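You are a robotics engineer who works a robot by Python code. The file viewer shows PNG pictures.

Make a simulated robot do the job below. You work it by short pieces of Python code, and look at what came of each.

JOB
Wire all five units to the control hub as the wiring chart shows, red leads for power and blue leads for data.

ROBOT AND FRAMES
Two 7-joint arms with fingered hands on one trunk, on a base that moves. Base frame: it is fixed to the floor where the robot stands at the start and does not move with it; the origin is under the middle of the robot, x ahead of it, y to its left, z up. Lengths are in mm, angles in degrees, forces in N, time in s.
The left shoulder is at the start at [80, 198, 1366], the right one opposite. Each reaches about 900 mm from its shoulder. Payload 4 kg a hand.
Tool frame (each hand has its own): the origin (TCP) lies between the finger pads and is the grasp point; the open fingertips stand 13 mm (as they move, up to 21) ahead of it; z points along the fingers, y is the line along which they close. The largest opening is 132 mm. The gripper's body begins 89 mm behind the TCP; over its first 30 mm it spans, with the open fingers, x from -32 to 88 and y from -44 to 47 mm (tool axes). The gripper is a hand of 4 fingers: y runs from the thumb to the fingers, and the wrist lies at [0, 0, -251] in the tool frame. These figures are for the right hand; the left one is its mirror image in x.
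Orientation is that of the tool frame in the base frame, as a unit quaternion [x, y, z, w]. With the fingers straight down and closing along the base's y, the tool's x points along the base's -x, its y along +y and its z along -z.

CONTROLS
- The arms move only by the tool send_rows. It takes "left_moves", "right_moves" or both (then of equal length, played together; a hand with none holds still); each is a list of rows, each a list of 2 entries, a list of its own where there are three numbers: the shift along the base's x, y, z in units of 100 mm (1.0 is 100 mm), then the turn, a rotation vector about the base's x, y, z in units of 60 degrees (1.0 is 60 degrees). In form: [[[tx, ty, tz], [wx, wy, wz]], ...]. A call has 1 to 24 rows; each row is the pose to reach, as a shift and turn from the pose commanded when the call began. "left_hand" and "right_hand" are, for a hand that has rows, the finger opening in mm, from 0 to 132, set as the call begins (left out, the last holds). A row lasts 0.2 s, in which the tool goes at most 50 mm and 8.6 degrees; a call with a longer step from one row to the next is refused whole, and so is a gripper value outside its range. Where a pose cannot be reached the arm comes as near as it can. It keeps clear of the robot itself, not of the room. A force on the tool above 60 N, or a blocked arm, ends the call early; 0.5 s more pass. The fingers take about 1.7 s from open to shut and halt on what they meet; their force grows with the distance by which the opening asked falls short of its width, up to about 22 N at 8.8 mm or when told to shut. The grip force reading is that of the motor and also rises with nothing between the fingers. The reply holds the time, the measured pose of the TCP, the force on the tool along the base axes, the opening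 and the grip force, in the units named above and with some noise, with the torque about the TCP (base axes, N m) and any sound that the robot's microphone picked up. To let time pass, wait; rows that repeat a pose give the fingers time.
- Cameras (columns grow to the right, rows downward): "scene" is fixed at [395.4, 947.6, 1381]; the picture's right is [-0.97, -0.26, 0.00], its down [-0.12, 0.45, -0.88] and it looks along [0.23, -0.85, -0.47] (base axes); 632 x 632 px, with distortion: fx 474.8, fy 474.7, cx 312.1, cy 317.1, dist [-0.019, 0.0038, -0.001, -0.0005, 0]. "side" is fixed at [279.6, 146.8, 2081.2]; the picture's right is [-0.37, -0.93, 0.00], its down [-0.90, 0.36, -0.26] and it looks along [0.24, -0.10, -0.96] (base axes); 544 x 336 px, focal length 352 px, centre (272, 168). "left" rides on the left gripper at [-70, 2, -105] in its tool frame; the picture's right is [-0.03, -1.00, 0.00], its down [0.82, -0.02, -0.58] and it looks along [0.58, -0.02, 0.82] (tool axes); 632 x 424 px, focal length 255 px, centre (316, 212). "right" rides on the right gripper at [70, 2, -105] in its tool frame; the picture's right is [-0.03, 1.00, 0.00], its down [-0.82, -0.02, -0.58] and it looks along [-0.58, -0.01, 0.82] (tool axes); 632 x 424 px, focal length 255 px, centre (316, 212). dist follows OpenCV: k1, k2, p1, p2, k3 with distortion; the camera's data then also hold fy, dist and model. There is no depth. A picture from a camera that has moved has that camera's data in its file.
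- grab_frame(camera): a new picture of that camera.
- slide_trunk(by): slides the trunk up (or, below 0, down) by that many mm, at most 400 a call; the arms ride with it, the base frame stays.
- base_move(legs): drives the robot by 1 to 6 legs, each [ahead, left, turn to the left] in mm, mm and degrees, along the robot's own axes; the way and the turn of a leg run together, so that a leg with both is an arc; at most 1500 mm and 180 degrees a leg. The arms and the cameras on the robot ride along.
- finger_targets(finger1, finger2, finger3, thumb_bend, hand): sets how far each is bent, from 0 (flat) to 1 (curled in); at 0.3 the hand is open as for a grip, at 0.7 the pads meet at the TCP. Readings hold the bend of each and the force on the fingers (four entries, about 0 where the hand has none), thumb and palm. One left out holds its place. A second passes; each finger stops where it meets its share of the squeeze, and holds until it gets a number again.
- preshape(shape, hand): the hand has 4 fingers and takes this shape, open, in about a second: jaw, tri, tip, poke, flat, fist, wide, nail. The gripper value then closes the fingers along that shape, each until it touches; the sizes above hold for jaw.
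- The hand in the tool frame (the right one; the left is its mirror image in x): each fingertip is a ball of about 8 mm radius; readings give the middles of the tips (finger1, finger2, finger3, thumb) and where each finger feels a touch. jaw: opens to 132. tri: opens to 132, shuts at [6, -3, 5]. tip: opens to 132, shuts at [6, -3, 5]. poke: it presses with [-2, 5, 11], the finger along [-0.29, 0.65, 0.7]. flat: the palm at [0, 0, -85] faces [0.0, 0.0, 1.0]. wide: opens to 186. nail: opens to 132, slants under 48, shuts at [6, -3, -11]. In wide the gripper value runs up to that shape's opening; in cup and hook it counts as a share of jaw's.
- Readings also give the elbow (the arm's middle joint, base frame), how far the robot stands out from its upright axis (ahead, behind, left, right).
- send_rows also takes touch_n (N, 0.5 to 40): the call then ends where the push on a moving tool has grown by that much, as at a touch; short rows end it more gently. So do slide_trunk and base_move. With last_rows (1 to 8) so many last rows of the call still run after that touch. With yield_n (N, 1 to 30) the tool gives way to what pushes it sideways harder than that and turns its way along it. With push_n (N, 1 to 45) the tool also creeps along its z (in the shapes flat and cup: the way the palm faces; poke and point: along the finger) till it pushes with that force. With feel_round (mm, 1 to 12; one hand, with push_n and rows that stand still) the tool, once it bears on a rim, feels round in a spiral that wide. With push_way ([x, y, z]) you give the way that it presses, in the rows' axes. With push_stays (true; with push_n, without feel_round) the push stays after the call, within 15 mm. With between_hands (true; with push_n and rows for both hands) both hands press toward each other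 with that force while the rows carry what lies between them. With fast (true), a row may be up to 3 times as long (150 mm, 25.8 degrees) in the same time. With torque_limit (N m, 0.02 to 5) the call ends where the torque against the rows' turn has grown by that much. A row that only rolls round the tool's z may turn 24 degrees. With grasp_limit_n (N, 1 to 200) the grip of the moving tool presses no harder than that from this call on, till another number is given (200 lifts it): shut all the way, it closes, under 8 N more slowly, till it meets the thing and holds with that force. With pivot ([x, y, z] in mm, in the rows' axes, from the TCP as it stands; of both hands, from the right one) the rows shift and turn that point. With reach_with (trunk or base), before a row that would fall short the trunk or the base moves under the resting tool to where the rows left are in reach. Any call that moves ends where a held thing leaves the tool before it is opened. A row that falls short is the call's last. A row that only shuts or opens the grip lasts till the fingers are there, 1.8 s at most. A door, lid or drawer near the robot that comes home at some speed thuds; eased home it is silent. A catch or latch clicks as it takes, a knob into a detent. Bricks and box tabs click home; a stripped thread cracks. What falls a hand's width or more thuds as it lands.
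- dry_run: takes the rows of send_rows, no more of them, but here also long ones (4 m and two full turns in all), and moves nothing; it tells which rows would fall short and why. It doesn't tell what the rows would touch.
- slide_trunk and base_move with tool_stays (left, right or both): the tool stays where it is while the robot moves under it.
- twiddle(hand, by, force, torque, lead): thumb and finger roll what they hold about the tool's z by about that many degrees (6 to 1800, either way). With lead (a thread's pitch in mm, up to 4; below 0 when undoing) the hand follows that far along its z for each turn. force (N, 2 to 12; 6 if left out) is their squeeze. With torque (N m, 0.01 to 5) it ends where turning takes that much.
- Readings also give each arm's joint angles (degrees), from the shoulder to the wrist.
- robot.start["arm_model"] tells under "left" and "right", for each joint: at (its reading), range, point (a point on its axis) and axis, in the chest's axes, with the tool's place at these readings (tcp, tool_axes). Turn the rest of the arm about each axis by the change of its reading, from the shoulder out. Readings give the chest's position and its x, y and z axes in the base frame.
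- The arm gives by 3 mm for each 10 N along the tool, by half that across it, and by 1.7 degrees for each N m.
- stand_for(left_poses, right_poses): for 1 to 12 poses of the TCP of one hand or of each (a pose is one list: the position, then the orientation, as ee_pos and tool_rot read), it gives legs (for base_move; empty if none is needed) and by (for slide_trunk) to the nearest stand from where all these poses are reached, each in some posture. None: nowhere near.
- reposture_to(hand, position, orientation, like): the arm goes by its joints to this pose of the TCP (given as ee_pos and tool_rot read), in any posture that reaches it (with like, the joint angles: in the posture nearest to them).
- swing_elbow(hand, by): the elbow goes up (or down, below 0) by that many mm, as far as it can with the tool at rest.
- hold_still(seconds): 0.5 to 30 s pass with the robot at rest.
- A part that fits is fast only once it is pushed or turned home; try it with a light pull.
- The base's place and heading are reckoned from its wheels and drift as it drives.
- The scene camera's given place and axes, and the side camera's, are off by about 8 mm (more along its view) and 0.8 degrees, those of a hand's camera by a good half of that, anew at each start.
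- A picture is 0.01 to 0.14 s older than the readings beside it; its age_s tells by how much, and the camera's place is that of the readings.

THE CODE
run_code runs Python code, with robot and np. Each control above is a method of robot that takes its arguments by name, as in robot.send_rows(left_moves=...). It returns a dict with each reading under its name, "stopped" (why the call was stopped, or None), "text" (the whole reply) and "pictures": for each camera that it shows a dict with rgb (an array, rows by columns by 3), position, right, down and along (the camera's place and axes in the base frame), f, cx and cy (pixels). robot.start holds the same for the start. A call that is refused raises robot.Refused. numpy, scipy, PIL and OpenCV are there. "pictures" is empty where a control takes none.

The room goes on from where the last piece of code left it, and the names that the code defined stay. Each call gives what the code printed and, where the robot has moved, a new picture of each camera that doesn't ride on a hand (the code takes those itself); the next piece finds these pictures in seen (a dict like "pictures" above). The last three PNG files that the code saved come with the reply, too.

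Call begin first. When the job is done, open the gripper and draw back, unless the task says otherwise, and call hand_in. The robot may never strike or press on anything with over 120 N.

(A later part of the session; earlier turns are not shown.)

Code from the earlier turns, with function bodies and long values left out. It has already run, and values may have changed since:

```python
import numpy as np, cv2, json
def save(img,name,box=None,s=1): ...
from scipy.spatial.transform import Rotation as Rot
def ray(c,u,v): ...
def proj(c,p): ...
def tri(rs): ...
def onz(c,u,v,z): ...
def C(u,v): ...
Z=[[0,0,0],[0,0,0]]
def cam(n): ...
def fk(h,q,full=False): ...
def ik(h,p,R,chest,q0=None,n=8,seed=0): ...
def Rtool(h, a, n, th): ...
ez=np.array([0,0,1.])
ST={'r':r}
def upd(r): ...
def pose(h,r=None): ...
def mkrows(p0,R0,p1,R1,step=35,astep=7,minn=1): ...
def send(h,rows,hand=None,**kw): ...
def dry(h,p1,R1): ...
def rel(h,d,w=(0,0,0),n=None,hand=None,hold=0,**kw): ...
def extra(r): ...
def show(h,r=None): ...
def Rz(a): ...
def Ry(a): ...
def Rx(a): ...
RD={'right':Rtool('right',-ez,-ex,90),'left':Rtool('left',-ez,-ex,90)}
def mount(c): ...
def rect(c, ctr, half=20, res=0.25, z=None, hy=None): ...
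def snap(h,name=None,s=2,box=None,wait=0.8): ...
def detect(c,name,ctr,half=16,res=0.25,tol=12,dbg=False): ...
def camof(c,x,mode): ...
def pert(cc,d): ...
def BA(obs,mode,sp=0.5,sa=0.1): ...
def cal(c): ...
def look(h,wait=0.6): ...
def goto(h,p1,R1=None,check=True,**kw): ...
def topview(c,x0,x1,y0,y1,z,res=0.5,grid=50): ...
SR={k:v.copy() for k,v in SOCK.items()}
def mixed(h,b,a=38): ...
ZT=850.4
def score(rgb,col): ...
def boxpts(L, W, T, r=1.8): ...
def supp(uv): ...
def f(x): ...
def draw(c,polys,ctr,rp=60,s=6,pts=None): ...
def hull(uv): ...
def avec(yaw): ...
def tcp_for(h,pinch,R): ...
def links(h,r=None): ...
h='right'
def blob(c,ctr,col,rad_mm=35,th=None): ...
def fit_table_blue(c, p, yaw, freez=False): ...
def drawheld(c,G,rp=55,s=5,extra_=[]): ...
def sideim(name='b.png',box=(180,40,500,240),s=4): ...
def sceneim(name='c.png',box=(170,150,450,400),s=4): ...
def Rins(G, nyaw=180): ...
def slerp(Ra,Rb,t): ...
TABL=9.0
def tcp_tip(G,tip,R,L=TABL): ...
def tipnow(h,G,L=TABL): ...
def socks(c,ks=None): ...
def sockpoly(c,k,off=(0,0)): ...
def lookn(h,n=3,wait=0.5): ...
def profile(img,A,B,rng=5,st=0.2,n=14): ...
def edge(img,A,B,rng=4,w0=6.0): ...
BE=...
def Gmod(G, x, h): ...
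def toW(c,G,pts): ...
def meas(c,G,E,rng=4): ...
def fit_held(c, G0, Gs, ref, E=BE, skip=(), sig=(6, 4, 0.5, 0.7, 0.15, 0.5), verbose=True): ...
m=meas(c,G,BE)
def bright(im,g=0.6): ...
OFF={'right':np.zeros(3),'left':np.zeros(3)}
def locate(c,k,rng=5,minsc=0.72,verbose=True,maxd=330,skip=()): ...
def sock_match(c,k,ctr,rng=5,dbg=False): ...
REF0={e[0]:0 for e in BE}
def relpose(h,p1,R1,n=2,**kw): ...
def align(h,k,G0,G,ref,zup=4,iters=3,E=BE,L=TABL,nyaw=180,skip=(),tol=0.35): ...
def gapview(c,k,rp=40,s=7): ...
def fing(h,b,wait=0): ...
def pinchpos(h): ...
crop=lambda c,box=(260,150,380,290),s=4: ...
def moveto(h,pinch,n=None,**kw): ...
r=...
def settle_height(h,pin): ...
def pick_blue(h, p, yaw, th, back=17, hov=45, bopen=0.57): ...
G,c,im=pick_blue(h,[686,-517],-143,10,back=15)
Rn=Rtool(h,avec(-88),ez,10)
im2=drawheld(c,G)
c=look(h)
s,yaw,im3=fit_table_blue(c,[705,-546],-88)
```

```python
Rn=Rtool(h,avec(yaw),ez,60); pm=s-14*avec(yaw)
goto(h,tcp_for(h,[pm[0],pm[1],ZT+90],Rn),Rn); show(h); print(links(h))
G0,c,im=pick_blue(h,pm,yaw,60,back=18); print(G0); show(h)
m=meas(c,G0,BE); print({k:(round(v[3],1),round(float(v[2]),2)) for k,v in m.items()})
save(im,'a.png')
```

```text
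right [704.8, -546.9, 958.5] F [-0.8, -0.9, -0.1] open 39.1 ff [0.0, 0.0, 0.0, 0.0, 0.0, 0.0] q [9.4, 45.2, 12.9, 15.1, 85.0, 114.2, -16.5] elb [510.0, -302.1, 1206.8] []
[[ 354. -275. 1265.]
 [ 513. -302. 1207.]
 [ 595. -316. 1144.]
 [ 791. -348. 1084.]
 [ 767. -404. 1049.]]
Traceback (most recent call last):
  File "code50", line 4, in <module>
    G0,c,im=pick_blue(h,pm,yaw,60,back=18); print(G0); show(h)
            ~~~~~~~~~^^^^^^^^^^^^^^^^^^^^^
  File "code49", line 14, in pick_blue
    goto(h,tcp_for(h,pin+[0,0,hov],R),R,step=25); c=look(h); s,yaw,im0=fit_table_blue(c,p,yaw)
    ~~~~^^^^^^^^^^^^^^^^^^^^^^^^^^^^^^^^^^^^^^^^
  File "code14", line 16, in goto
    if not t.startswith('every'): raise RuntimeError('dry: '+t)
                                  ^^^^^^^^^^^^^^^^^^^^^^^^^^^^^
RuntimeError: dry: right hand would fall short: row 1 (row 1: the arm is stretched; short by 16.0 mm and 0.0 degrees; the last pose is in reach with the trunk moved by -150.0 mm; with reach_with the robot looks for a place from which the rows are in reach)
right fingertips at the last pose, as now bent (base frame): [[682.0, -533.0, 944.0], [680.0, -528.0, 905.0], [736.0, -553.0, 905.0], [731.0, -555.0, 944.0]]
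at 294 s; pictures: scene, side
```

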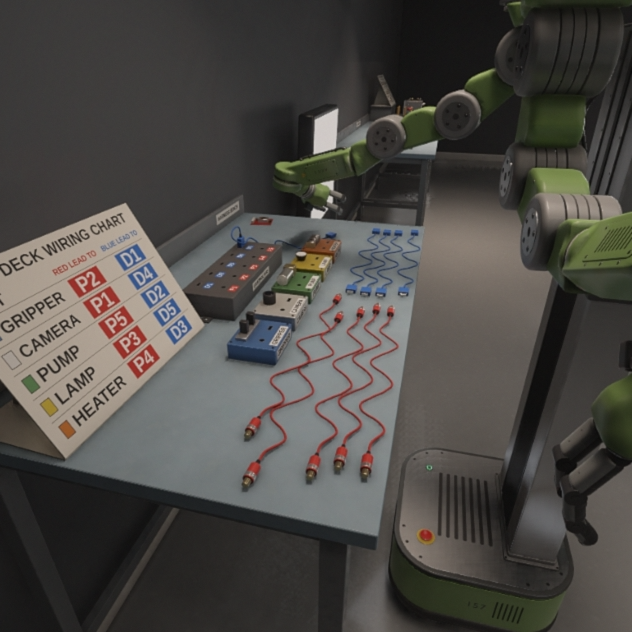

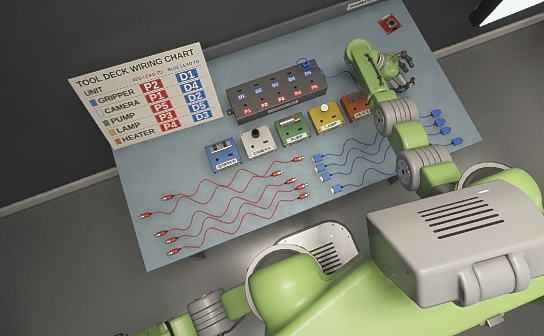

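```python
r=upd(robot.base_move(legs=[[90,0,0]],tool_stays='right')); print(r['robot x, y, heading'],r['stopped'],extra(r)); show(h)
G0,c,im=pick_blue(h,pm,yaw,60,back=18); print(G0); show(h); print(links(h))
m=meas(c,G0,BE); print({k:(round(v[3],1),round(float(v[2]),2)) for k,v in m.items()})
save(im,'a.png')
```

```text
[243.8, -56.4, -0.1] None []
right [701.4, -548.3, 956.6] F [0.1, -0.1, 0.5] open 39.1 ff [0.0, 0.1, 0.0, 0.0, 0.0, 0.0] q [11.2, 5.6, 48.8, 30.2, 79.5, 121.4, -30.7] elb [496.2, -288.2, 1149.2] []
plug [ 698.22 -556.64  856.4 ] yaw -113.9 off -0.17 rms 0.3
plug [ 697.92 -556.68  856.4 ] yaw -114.0 off -0.2 rms 0.29
pinch height 9.7 ff [0.0, 0.0] off xy [-0.04 -0.8 ]
grip [7.1, 7.0] [[-17.9, 19.2, 3.8], [-17.2, -19.1, 4.0]] [-0.01, -0.02, 0.01]
plug [ 698.41 -555.28  856.4 ] yaw -114.1 off 0.13 rms 0.48
(array([-13.3 ,   0.4 ,  20.47]), array([[ 0.5 ,  0.  ,  0.86],
       [ 0.01, -1.  ,  0.  ],
       [ 0.86,  0.01, -0.5 ]]))
right [703.2, -545.4, 878.2] F [-0.1, -0.3, 0.2] open 39.1 ff [0.1, 7.1, 7.0, 0.0, 0.1, 0.0] q [11.1, 16.6, 30.0, 25.5, 86.4, 111.4, -14.6] elb [514.8, -294.1, 1135.6] []
[[ 370. -264. 1222.]
 [ 514. -292. 1133.]
 [ 594. -308. 1069.]
 [ 788. -347. 1005.]
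 [ 764. -402.  969.]]
{'tip': (1.1, 0.46), 'tl': (0.9, 0.55), 'tr': (-0.5, 0.17), 'shl': (-0.3, 0.17), 'shr': (0.0, 0.3), 'shm': (-0.1, 0.25), 'fl': (-0.3, 0.47), 'fr': (0.1, 0.31), 'bl': (0.5, 0.65), 'br': (0.2, 1.01), 'rl': (1.1, 0.6), 'rr': (-0.9, 0.57)}
at 305 s; pictures: scene, side, a.png
```

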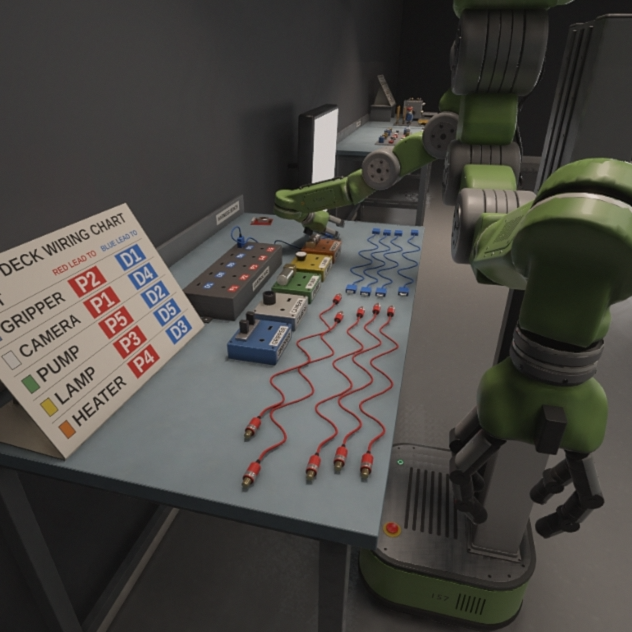

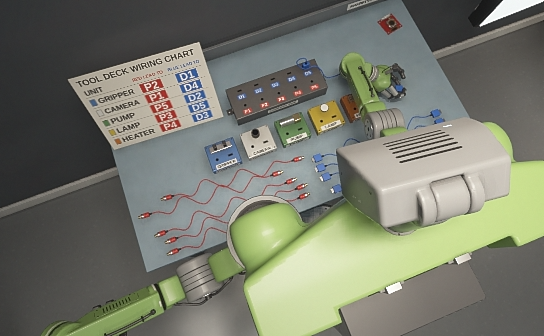

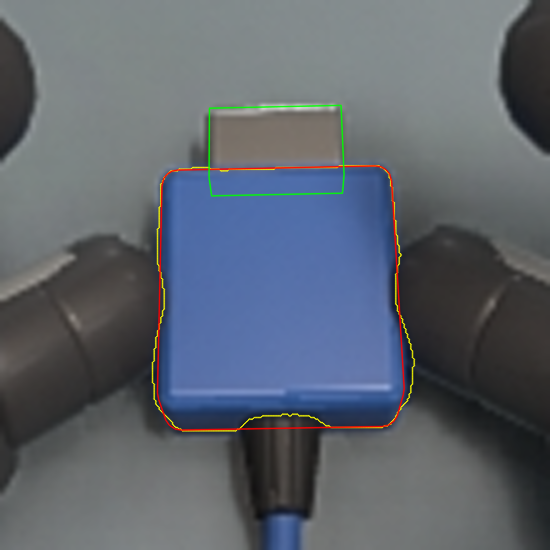

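```python
G=G0
moveto(h,pinchpos(h)+[0,0,50]); Ri=Rins(G); p,R=pose(h)
Rm=slerp(R,Ri,0.6); goto(h,tcp_tip(G,[690,-450,980],Rm),Rm,step=25); 
goto(h,tcp_tip(G,SR['lampD']+[0,-20,80],Ri),Ri,step=25); c=lookn(h,2); show(h)
sp,sy,ob=locate(c,'lampD',rng=12); OFF[h]=sp-SR['lampD']; G=fit_held(c,G0,G,REF0); save(c,'a.png')
Ri=Rins(G); goto(h,tcp_tip(G,sp+[0,0,20],Ri),Ri,step=15); c=lookn(h,2); sp,sy,ob=locate(c,'lampD'); G=fit_held(c,G0,G,REF0); print(tipnow(h,G)-sp)
save(c,'b.png'); save(bright(drawheld(c,G,50,6)),'c.png')
```

```text
right [660.9, -273.3, 986.7] F [0.6, -0.6, 0.2] open 39.1 ff [0.0, 7.1, 7.1, 0.0, 0.0, 0.0] q [4.7, -37.7, 36.1, 121.9, 146.8, 109.5, 50.5] elb [252.6, -249.2, 1080.9] []
sock lampD off [-1.38 -0.19 -0.   -0.18] [('P1', 0.9), ('pumpD', 0.95), ('lampP', 0.98), ('lampD', 0.97), ('heatP', 0.97), ('heatD', 0.97), ('P5', 0.92)] res 0.3
held: pitch,yaw,ax,lat,nrm,roll [ 2.89  0.17 -0.    0.09  0.06 -0.02] res [-0.1  0.4 -0.5  0.   0.  -0.2  0.1 -0.  -0.3  0.7  1.5 -1.4]
sock lampD off [-1.68  0.29  0.24  0.01] [('pumpD', 0.91), ('P3', 0.86), ('lampP', 0.94), ('lampD', 0.84), ('P4', 0.73), ('heatP', 0.95), ('heatD', 0.95), ('D5', 0.76)] res 5.2
held: pitch,yaw,ax,lat,nrm,roll [ 1.33  0.51  0.21  0.11  0.05 -0.04] res [-0.   0.3 -1.1 -1.7  0.6  0.   0.3 -0.  -0.2  0.1  1.3 -1.2]
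[ 1.66 -0.81 19.61]
at 314 s; pictures: scene, side, a.png, b.png, c.png
```

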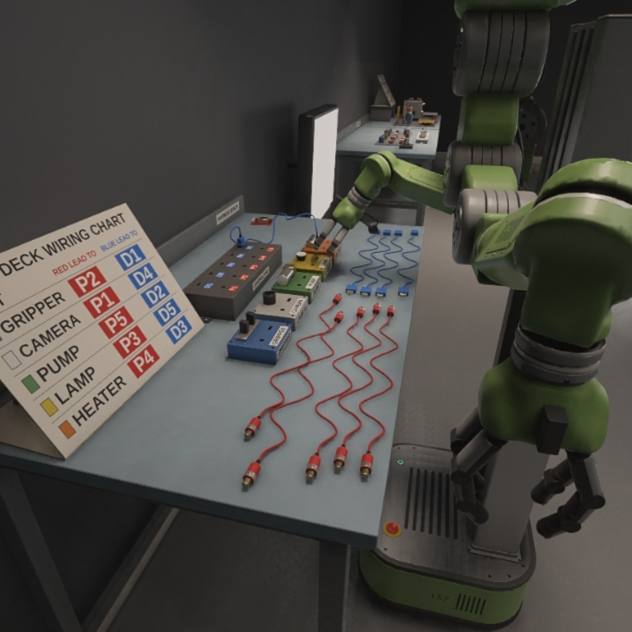

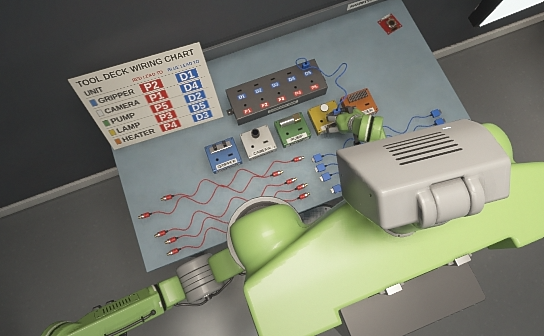

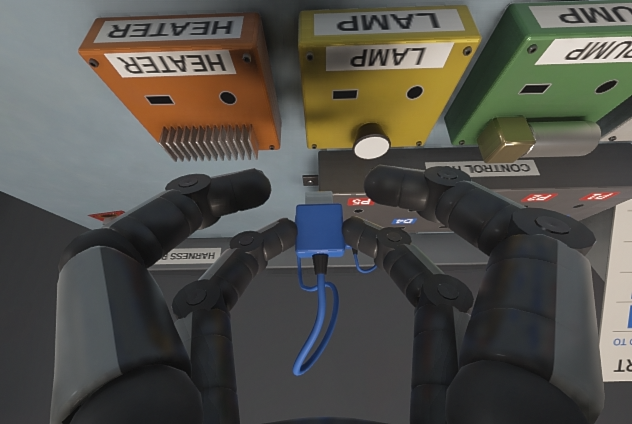

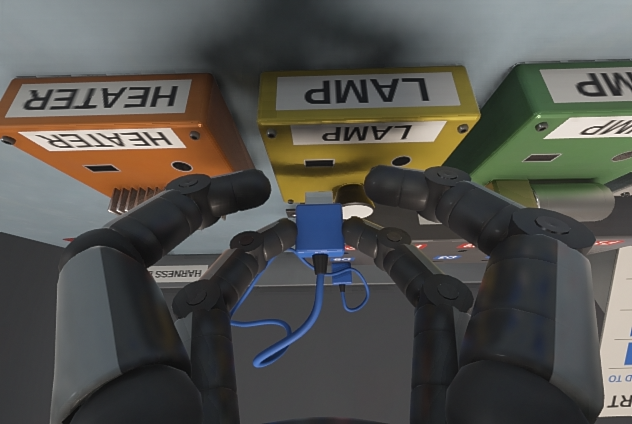

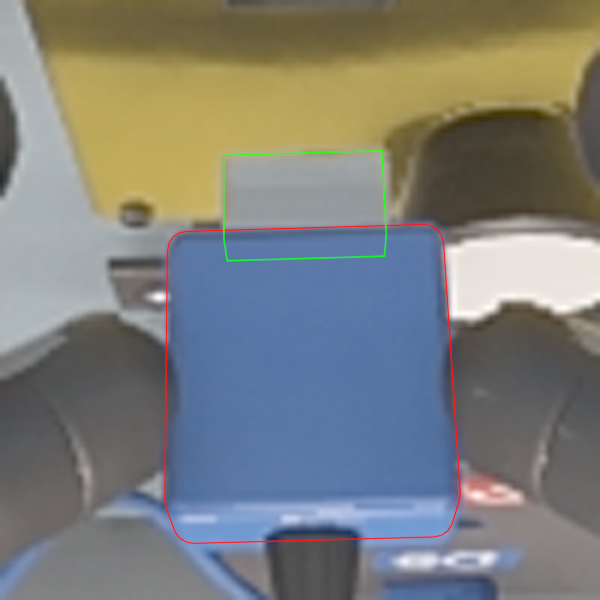

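```python
def align(h,k,G0,G,ref,zup=7,iters=3,E=BE,L=TABL,nyaw=180,skip=(),tol=0.6,fit=None):
    for it in range(iters+1):
        c=lookn(h,2); G=(fit or fit_held)(c,G0,G,ref,E,skip=skip); sp,sy,ob=locate(c,k,verbose=False); 
        e=tipnow(h,G,L)-sp; R1=Rins(G,nyaw+sy); da=np.degrees(Rot.from_matrix(R1@pose(h)[1].T).magnitude())
        print('  err',e,'angle',round(da,2),'n',[o[0] for o in ob])
        if it==iters or (np.linalg.norm(e[:2])<tol and da<1.5 and e[2]<zup+3): break
        if da<1.0: R1=pose(h)[1]
        relpose(h,tcp_tip(G,sp+[0,0,zup],R1,L),R1)
    return G,c,sp
def depth(h,k,G,L=TABL):
    c=lookn(h,2); r=ST['r']; sp,sy,ob=locate(c,k,skip=(k,),verbose=False); e=tipnow(h,G,L)-sp
    print('  tip-sock',e,'F',r[h+'_mean force'],'ff',r[h+'_finger forces'],'n',len(ob)); return e,c,sp
def press(h,F,n=8,**kw):
    r=send(h,[Z]*n,push_n=F,push_way=[0,0,-1],**kw); print('  press',F,r['stopped'],extra(r)); return r
k='lampD'; G,c,sp=align(h,k,G0,G,REF0); im1=bright(drawheld(c,G,50,5))
press(h,6,n=14); e,c,sp=depth(h,k,G); im2=bright(drawheld(c,G,50,5))
save(np.hstack([im1,im2]),'a.png')
```

```text
held: pitch,yaw,ax,lat,nrm,roll [ 1.24  0.51  0.22  0.11  0.05 -0.04] res [-0.   0.3 -1.1 -1.7  0.5  0.   0.3 -0.  -0.2  0.1  1.4 -1.2]
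  err [ 1.72 -0.79 19.63] angle 1.92 n ['P2', 'pumpD', 'P3', 'lampP', 'lampD', 'heatP', 'heatD', 'D5']
held: pitch,yaw,ax,lat,nrm,roll [ 2.83  0.03  0.02 -0.04  0.09 -0.07] res [ 0.   0.7 -0.2  0.   0.1 -0.1 -0.1  0.3 -0.4  0.1  1.5 -1.4]
  err [-0.82  0.62  6.7 ] angle 1.74 n ['pumpD', 'P3', 'heatD', 'P5', 'D5']
held: pitch,yaw,ax,lat,nrm,roll [ 2.69 -0.03  0.03 -0.06  0.09 -0.06] res [ 0.   1.  -0.2  0.   0.1 -0.1 -0.2  0.3 -0.4  0.2  1.8 -1.7]
  err [1.43 0.21 7.19] angle 0.44 n ['pumpD', 'P3', 'D3', 'lampD', 'D4', 'heatD', 'P5']
held: pitch,yaw,ax,lat,nrm,roll [ 2.88 -0.02  0.03 -0.07  0.08 -0.06] res [ 0.   1.  -0.2  0.   0.1 -0.1 -0.2  0.3 -0.4  0.2  2.  -2.1]
  err [ 0.07 -0.08  7.02] angle 0.4 n ['D2', 'pumpD', 'P3', 'heatD', 'P5', 'D5']
  press 6 None []
  tip-sock [-0.17  0.23 -4.43] F [-0.99, 0.02, 6.03] ff [0.0, 8.7, 8.3, 0.0, 0.0, 0.1] n 6
at 322 s; pictures: scene, side, a.png
```

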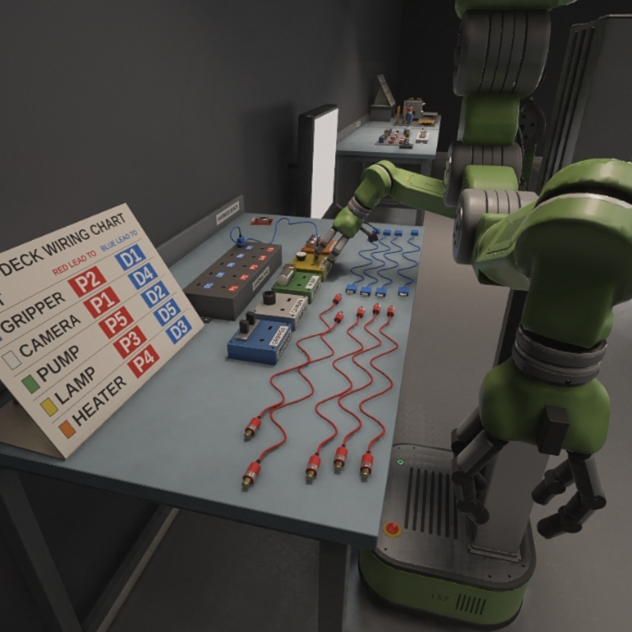

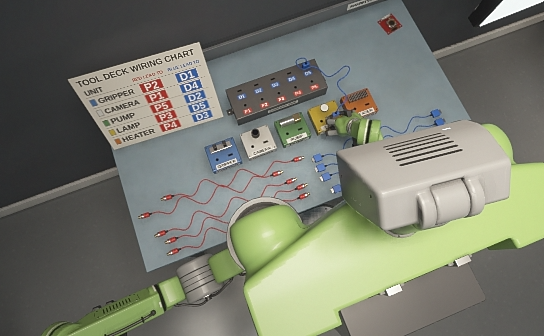

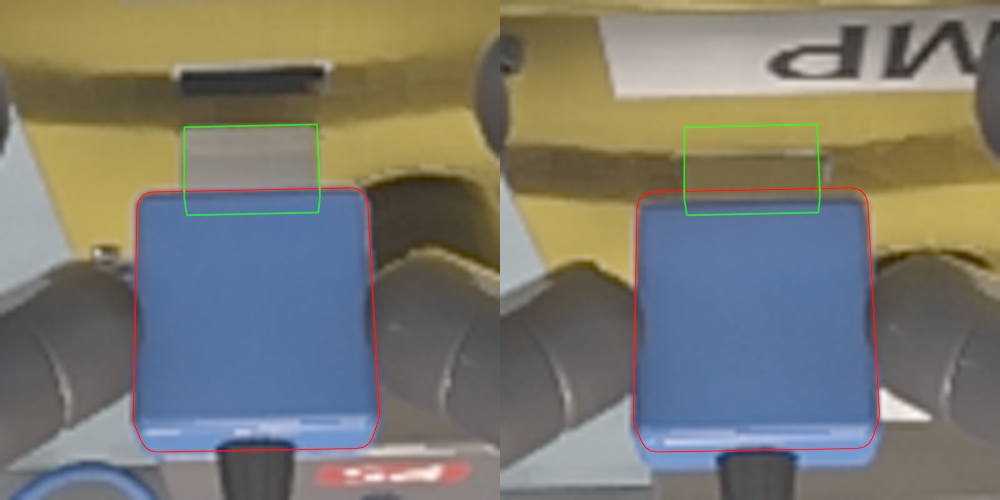

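```python
def unload(h,target=1.0):
    for it in range(5):
        r=upd(robot.hold_still(seconds=0.5)); F=r[h+'_mean force'][2]
        if F<target+0.7: break
        rel(h,[0,0,min(8,0.85*(F-target))],n=2)
    return F
press(h,8.5,n=7); e,c,sp=depth(h,k,G); ims=[crop(c)]
print(unload(h)); fing(h,0.58,0.5); c=lookn(h,2); ims.append(crop(c))
sp,sy,ob=locate(c,k,skip=(k,),verbose=False)
moveto(h,sp+[0,0,47]); c=lookn(h,2); sp,sy,ob=locate(c,k,skip=(k,),verbose=False); print(pinchpos(h)-sp); ims.append(crop(c))
save(np.hstack(ims),'a.png')
```

```text
press 8.5 None []
  tip-sock [-0.45 -0.35 -6.03] F [-0.85, 0.09, 7.82] ff [0.0, 9.1, 8.5, 0.1, 0.0, 0.0] n 4
0.04
[-0.69 -0.33 46.93]
at 330 s; pictures: scene, side, a.png
```

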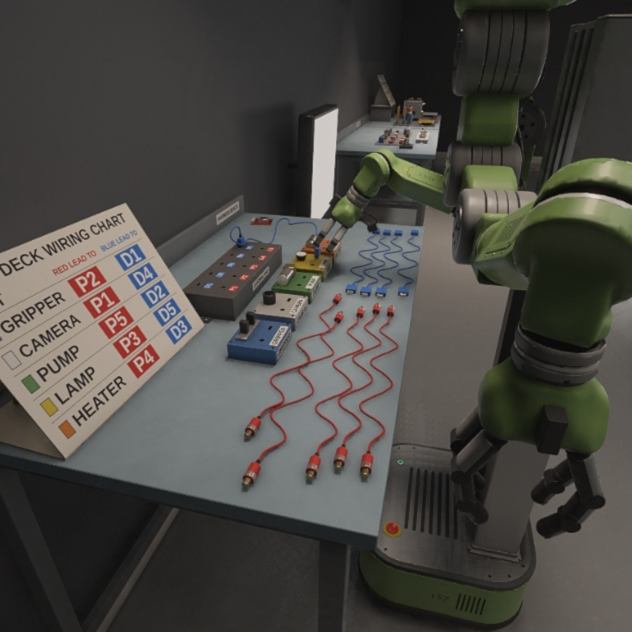

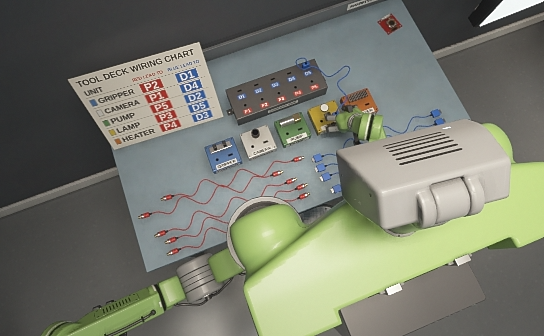

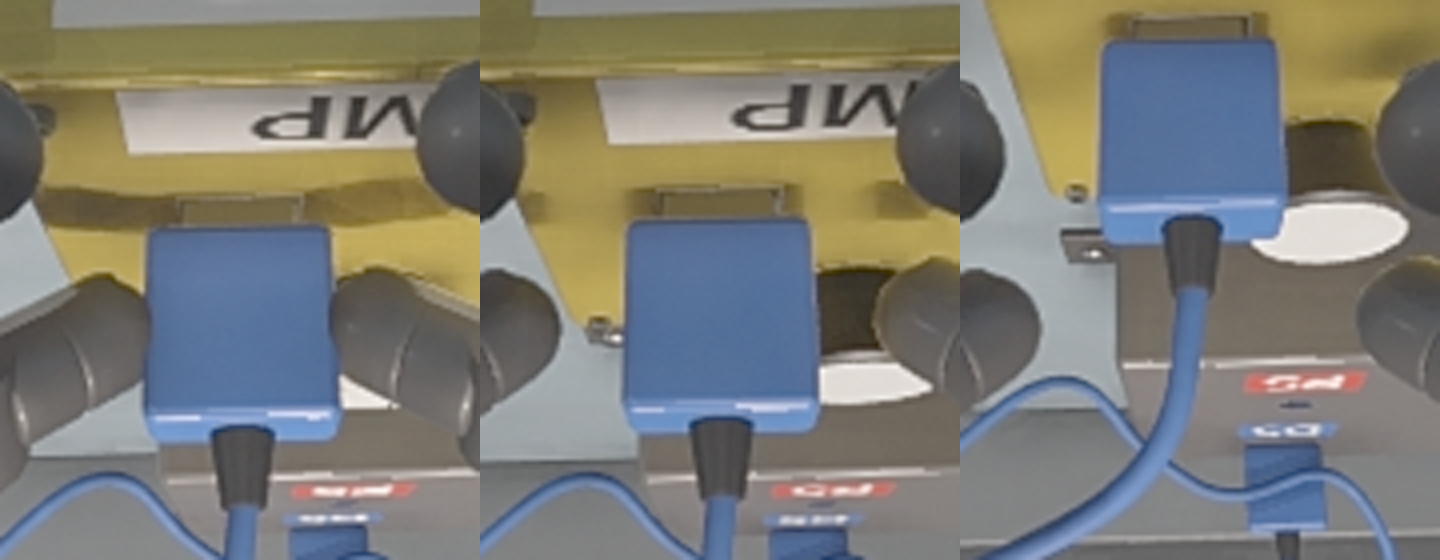

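```python
def seat(h,k,b=0.682,F=16,zhome=39.5):
    r=fing(h,b,0.5); print('  tips',r[h+'_fingertips'][1:3],r[h+'_finger forces'][1:3])
    heard=[]
    r=press(h,5,n=8); heard+=extra(r)
    r=press(h,F,n=12); heard+=extra(r)
    c=lookn(h,2); r=ST['r']; heard+=extra(r); sp,sy,ob=locate(c,k,skip=(k,),verbose=False); e=pinchpos(h)-sp
    print('  pinch-sock',e,'F',r[h+'_mean force'],r[h+'_finger forces'],heard); return any('snap' in x or 'click' in x for x in heard),c
ok,c=seat(h,k); ims=[crop(c)]
unload(h); rel(h,[0,0,3]); fing(h,0.6); c=lookn(h,2); ims.append(crop(c)); save(np.hstack(ims),'a.png')
```

```text
tips [[-18.5, 11.1, 5.0], [-18.2, -11.9, 5.1]] [0.0, 0.0]
  press 5 None []
  press 16 None ['heard: snap']
  pinch-sock [ 0.36  0.33 38.42] F [-0.49, 1.61, 18.44] [0.1, 8.5, 10.2, 0.0, 0.0, 0.1] ['heard: snap']
at 341 s; pictures: scene, side, a.png
```

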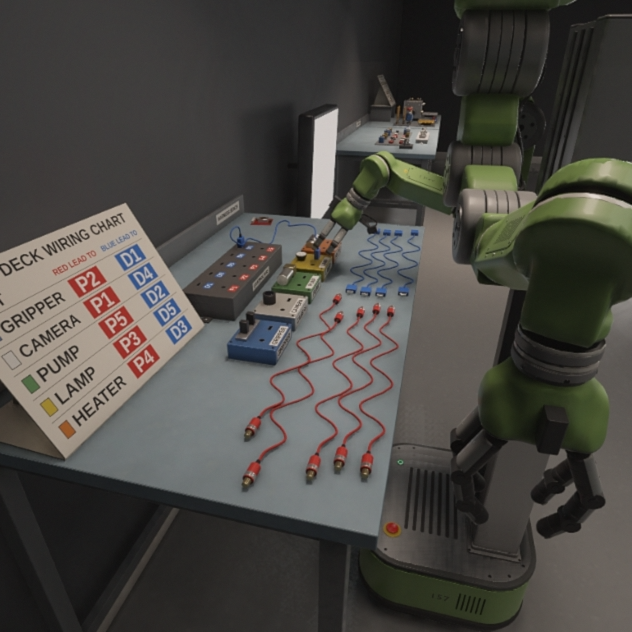

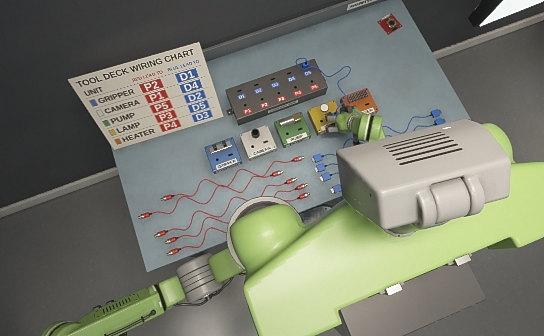

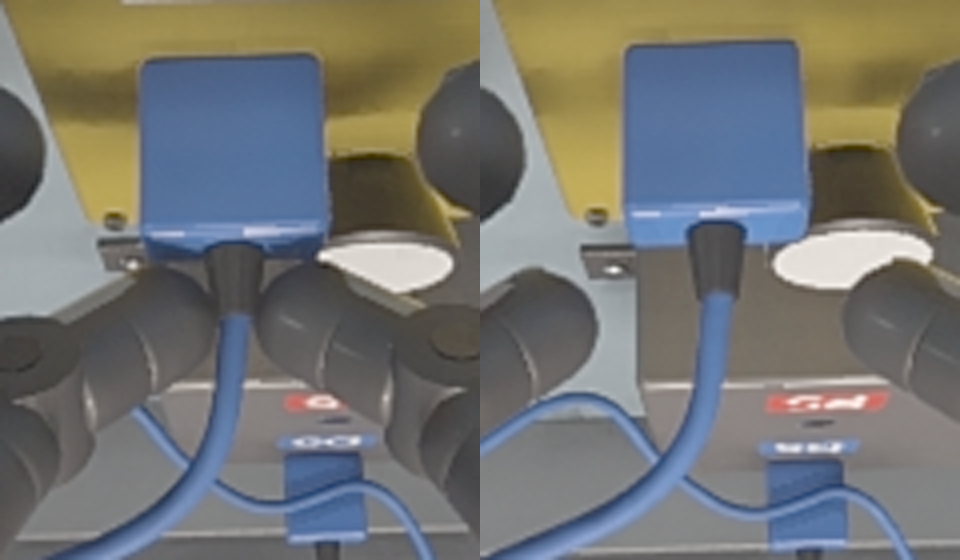

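```python
DONE=['D5','lampD']
rel(h,[-35,0,20]); rel(h,[0,0,60]); c=look(h); save(c,'a.png')
r=upd(robot.base_move(legs=[[-80,0,0]],tool_stays='right')); print(r['robot x, y, heading'],r['stopped'],extra(r))
fing(h,0.685)
goto(h,[580,-450,1000],RD[h]); Rv=RD[h]
goto(h,tcp_for(h,[546,-624,905],Rv),Rv); c=look(h); save(c,'b.png',s=2)
s2,y2,im=fit_table_blue(c,[563,-624],-90); s3,y3,im=fit_table_blue(c,[525,-620],-90)
sideim('c.png',s=3)
```

```text
[166.6, -54.7, -0.0] None []
plug [ 562.47 -638.52  856.4 ] yaw -90.7 off -0.88 rms 1.09
plug [ 526.03 -634.22  856.4 ] yaw -90.2 off 0.37 rms 0.21
at 352 s; pictures: scene, side, a.png, b.png, c.png
```

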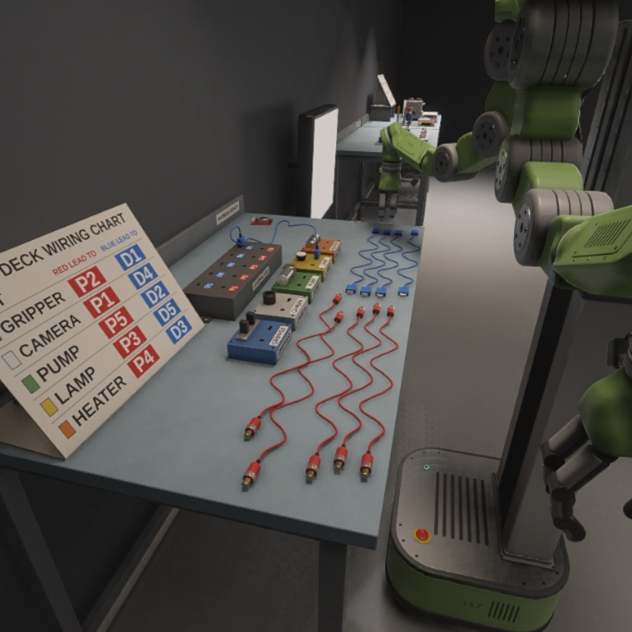

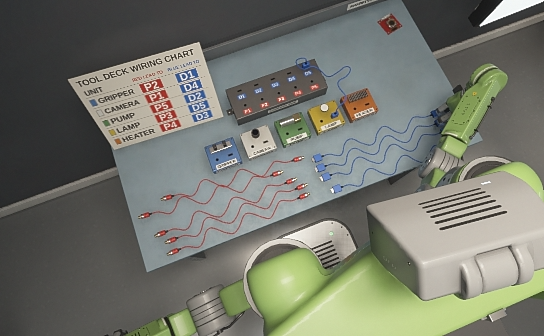

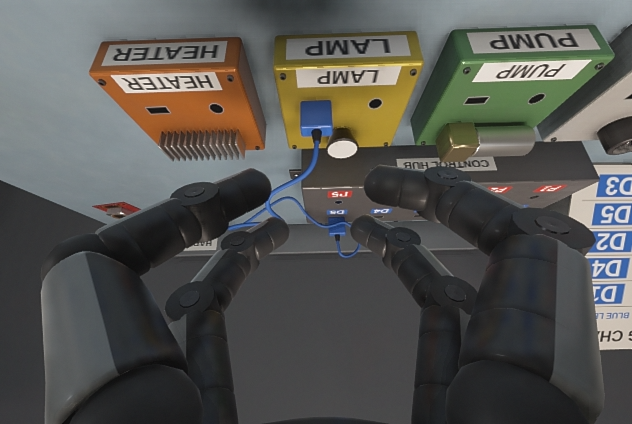

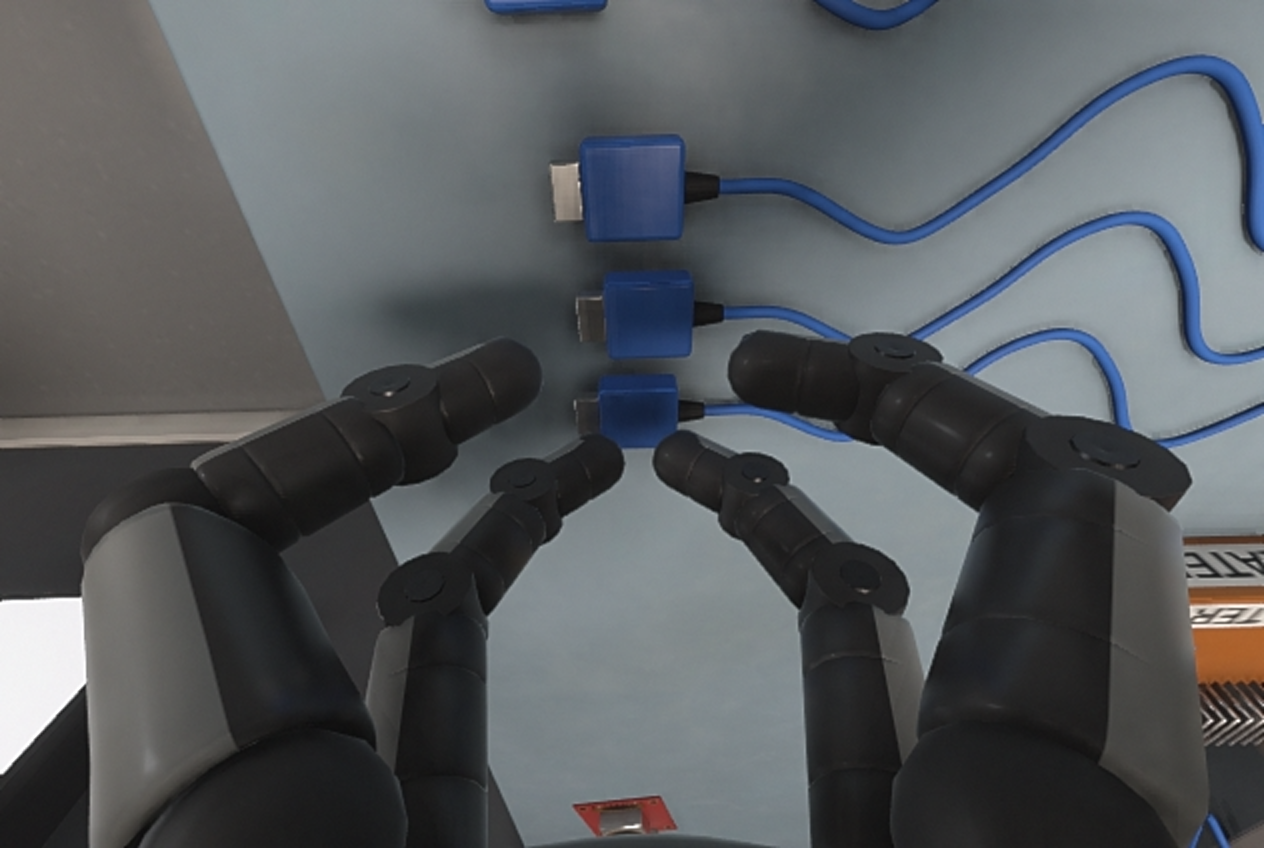

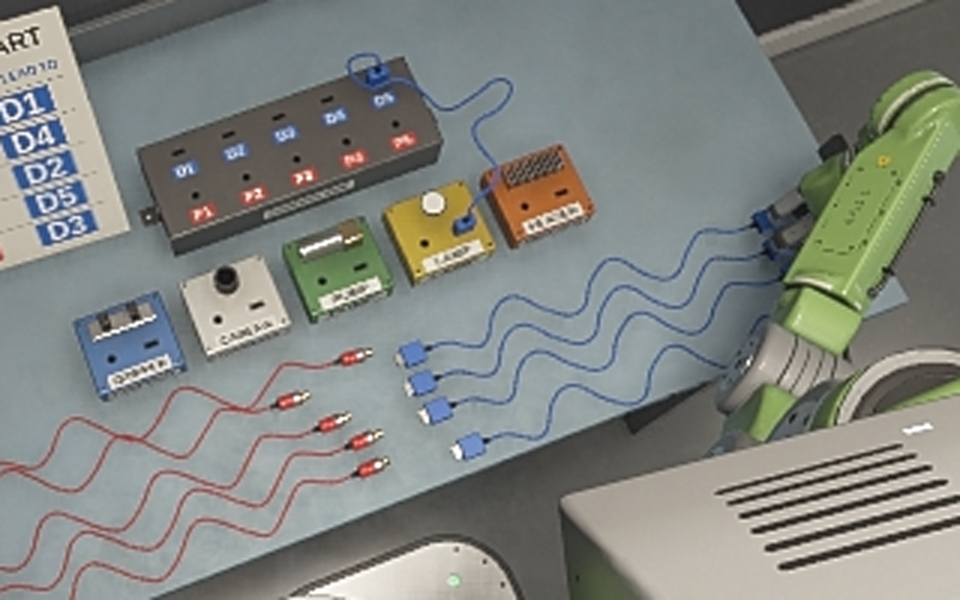

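```python
def shove(h,start,dirv,dist,z0=20,z1=11):
    dirv=np.r_[dirv,0]/np.linalg.norm(dirv); s=np.r_[start,ZT]
    r=moveto(h,s+[0,0,z0],touch_n=2.5)
    d1=dirv*8+[0,0,z1-(pinchpos(h)[2]-ZT)]; p0=pinchpos(h)
    rows=[[dirv*2/100,[0,0,0]],[(dirv*4+[0,0,d1[2]*0.4])/100,[0,0,0]],[(dirv*6+[0,0,d1[2]*0.75])/100,[0,0,0]],[d1/100,[0,0,0]]]
    r=send(h,rows,touch_n=4)
    if r['stopped']: print(r['stopped'])
    r=moveto(h,s+dirv*dist+[0,0,z1],touch_n=5); print('shoved to',pinchpos(h),r[h+'_finger forces'])
    moveto(h,pinchpos(h)-dirv*4+[0,0,50])
shove(h,[545,-622],[1,0],62)
c=look(h); save(topview(c,500,700,-700,-540,860,0.4),'a.png'); save(c,'b.png')
```

```text
shoved to [ 606.1  -620.83  863.  ] [0.0, 0.0, 0.1, 0.0, 0.1, 0.0]
at 360 s; pictures: scene, side, a.png, b.png
```

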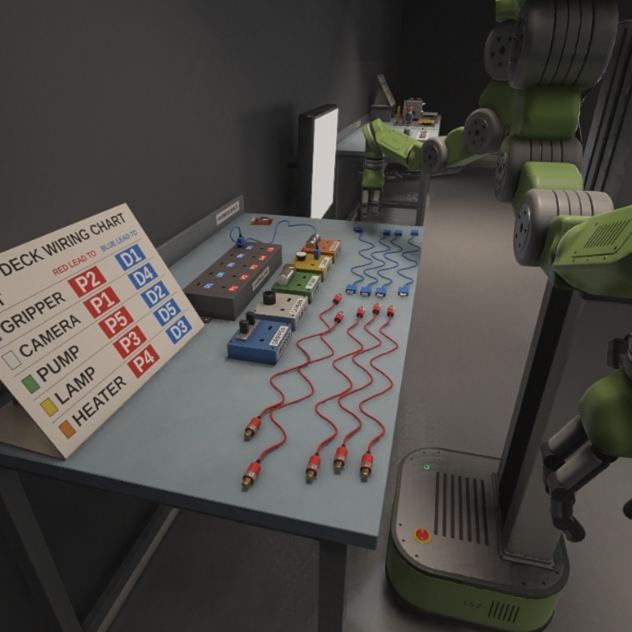

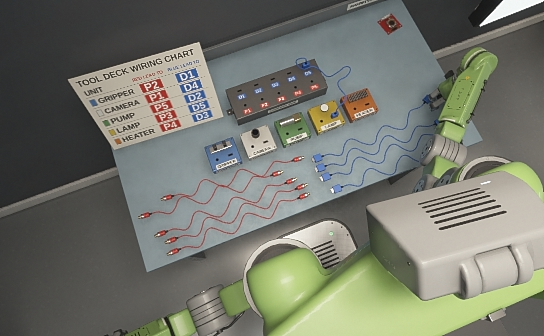

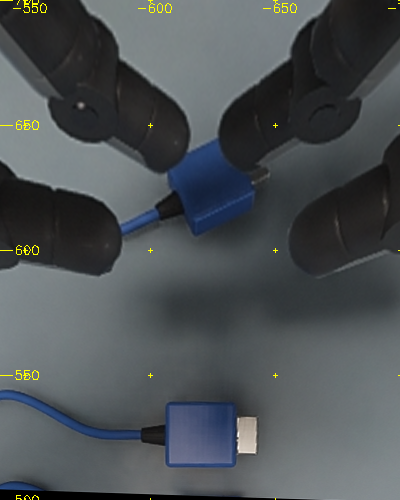

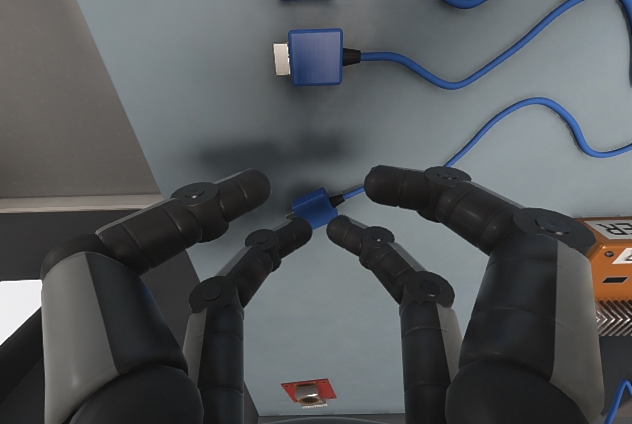

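```python
def prepick(h,p,yaw,th,z=110):
    R=Rtool(h,avec(yaw),ez,th); P0=pinchpos(h); R0=pose(h)[1]; tgt=np.r_[p[:2],ZT+z]
    if np.degrees(Rot.from_matrix(R@R0.T).magnitude())>80:
        Rm=Rtool(h,avec(yaw),ez,15); mid=(P0+tgt)/2; mid[2]=max(P0[2],ZT+z)
        goto(h,tcp_for(h,mid,Rm),Rm)
    goto(h,tcp_for(h,tgt,R),R)
moveto(h,pinchpos(h)+[0,0,50]); prepick(h,[625,-625],-68,62); show(h)
G0,c,im=pick_blue(h,[625,-625],-68,62,back=18); print(G0); G=G0
save(im,'a.png')
```

```text
right [625.2, -628.4, 978.3] F [0.6, -0.3, 0.1] open 38.9 ff [0.0, 0.0, 0.0, 0.1, 0.0, 0.1] q [29.3, -21.4, 43.4, 75.3, 119.0, 60.0, -53.8] elb [273.9, -274.5, 1090.5] []
plug [ 632.63 -636.68  856.4 ] yaw -63.4 off -0.21 rms 0.22
plug [ 632.8  -637.08  856.4 ] yaw -63.6 off -0.18 rms 0.22
pinch height 10.2 ff [0.1, 0.0] off xy [ 0.81 -0.37]
grip [7.1, 7.1] [[-18.6, 18.0, 4.0], [-18.0, -18.8, 4.4]] [0.11, -0.01, 0.21]
plug [ 632.83 -635.68  856.4 ] yaw -63.8 off 0.3 rms 0.19
(array([-14.15,  -0.02,  21.15]), array([[ 0.47,  0.  ,  0.88],
       [ 0.01, -1.  ,  0.  ],
       [ 0.88,  0.01, -0.47]]))
at 375 s; pictures: scene, side, a.png
```

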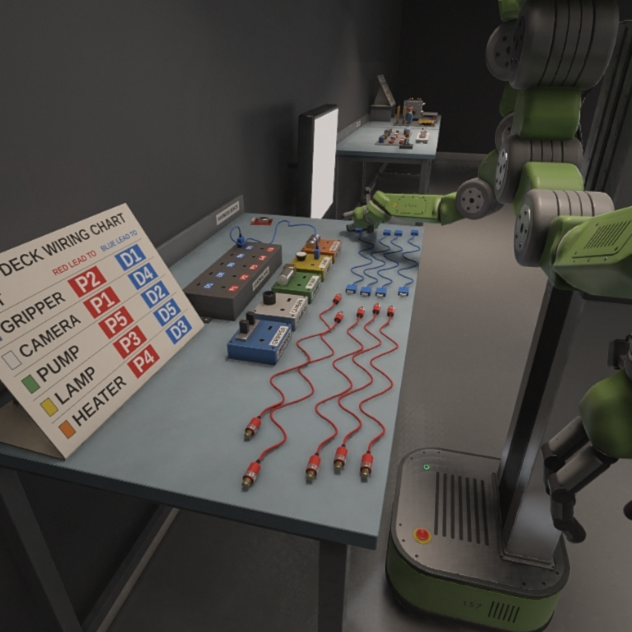

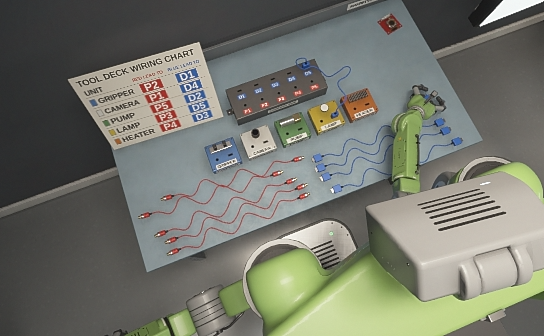

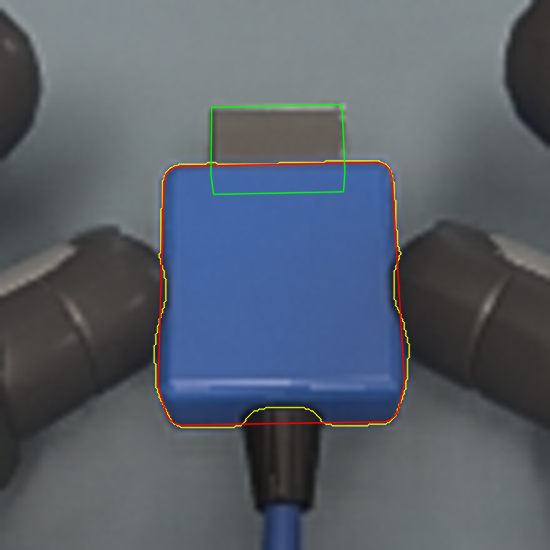

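```python
moveto(h,pinchpos(h)+[0,0,20]); moveto(h,[620,-690,885])
sideim('c.png',s=3)
Ri=Rins(G); p,R=pose(h)
Rm=slerp(R,Rins(G,-90),0.7); goto(h,tcp_tip(G,[640,-620,1010],Rm),Rm,step=25)
Rm=Rins(G,-125); goto(h,tcp_tip(G,[660,-500,1010],Rm),Rm,step=25)
k='heatD'
goto(h,tcp_tip(G,SR[k]+[-10,-10,70],Ri),Ri,step=25); c=lookn(h,2); show(h)
sp,sy,ob=locate(c,k,rng=10); OFF[h]=sp-SR[k]; G=fit_held(c,G0,G,REF0); save(c,'a.png'); sideim('b.png',s=3)
```

```text
right [650.6, -398.5, 979.5] F [0.3, 0.8, -0.3] open 38.5 ff [0.0, 7.1, 7.1, 0.0, 0.0, 0.1] q [26.2, -26.6, 51.5, 89.8, 157.4, 107.9, 31.3] elb [272.0, -268.7, 1106.8] []
sock heatD off [-1.69 -0.63  0.21 -0.13] [('lampP', 0.97), ('heatP', 0.97), ('D5', 0.81)] res 7.5
held: pitch,yaw,ax,lat,nrm,roll [ 4.3   0.2   0.37 -0.08  0.07 -0.02] res [ 0.1  0.2 -0.2 -0.1  0.1 -0.2 -0.1  0.1 -0.1  0.   1.3 -1.2]
at 386 s; pictures: scene, side, c.png, a.png, b.png
```

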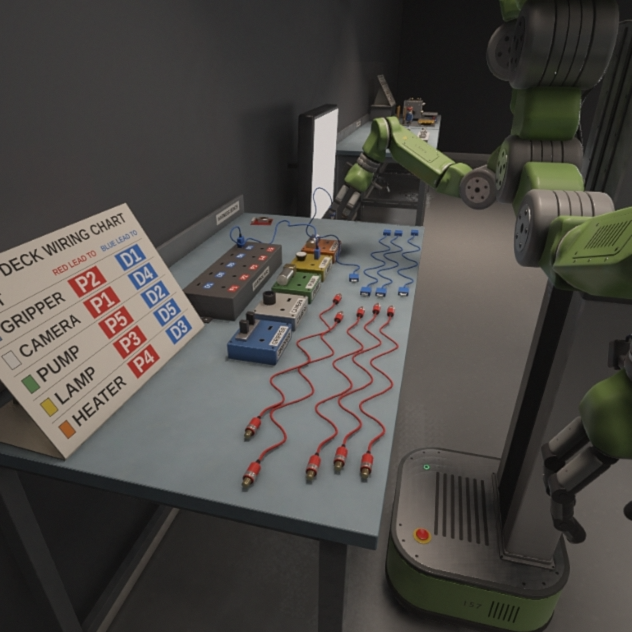

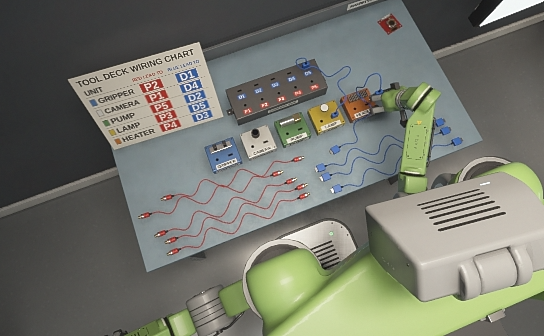

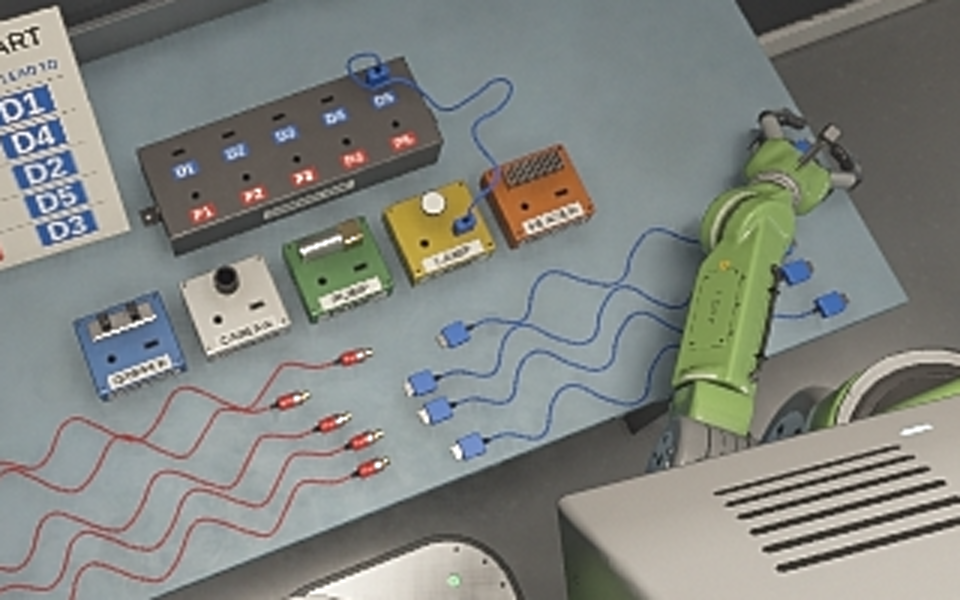

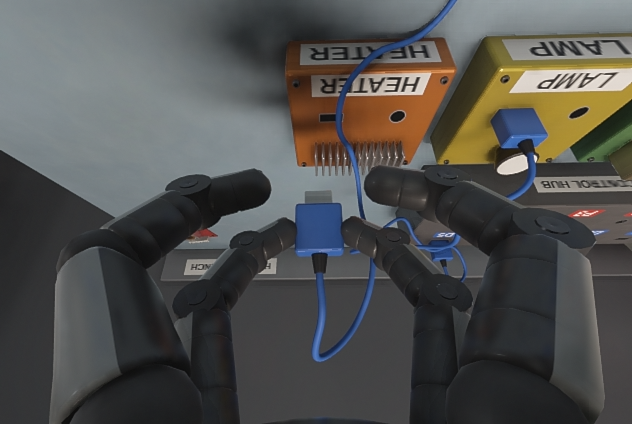

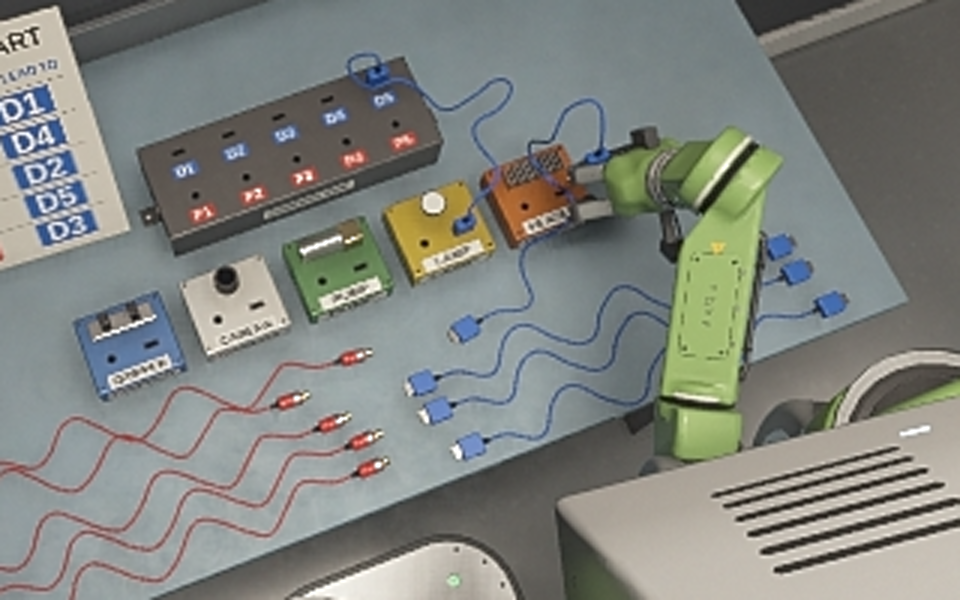

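```python
_locate=locate
def locate(c,k,rng=5,minsc=0.72,verbose=True,maxd=330,skip=()):
    return _locate(c,k,rng,minsc,verbose,maxd,tuple(skip)+tuple(DONE))
sp,sy,ob=locate(c,k,rng=10); OFF[h]=sp-SR[k]
Ri=Rins(G); goto(h,tcp_tip(G,sp+[-5,28,55],Ri),Ri,step=15); goto(h,tcp_tip(G,sp+[-5,20,22],Ri),Ri,step=15); c=lookn(h,1); save(c,'a.png')
goto(h,tcp_tip(G,sp+[0,0,14],Ri),Ri,step=10); c=lookn(h,2); sp,sy,ob=locate(c,k); G=fit_held(c,G0,G,REF0); print(tipnow(h,G)-sp); save(c,'b.png'); save(bright(drawheld(c,G,60,5)),'c.png')
```

```text
sock heatD off [-1.64 -0.58  0.08 -0.15] [('lampP', 0.97), ('heatP', 0.98)] res 0.1
sock heatD off [-1.41 -1.62 -0.69  0.06] [('D4', 0.78), ('P5', 0.87)] res 2.9
held: pitch,yaw,ax,lat,nrm,roll [ 3.78  0.08  0.4  -0.08  0.03 -0.06] res [ 0.   0.7 -1.   0.   1.3 -0.2  0.1 -0.  -0.  -0.   1.8 -2.1]
[ 0.98  1.15 15.  ]
at 390 s; pictures: scene, side, a.png, b.png, c.png
```

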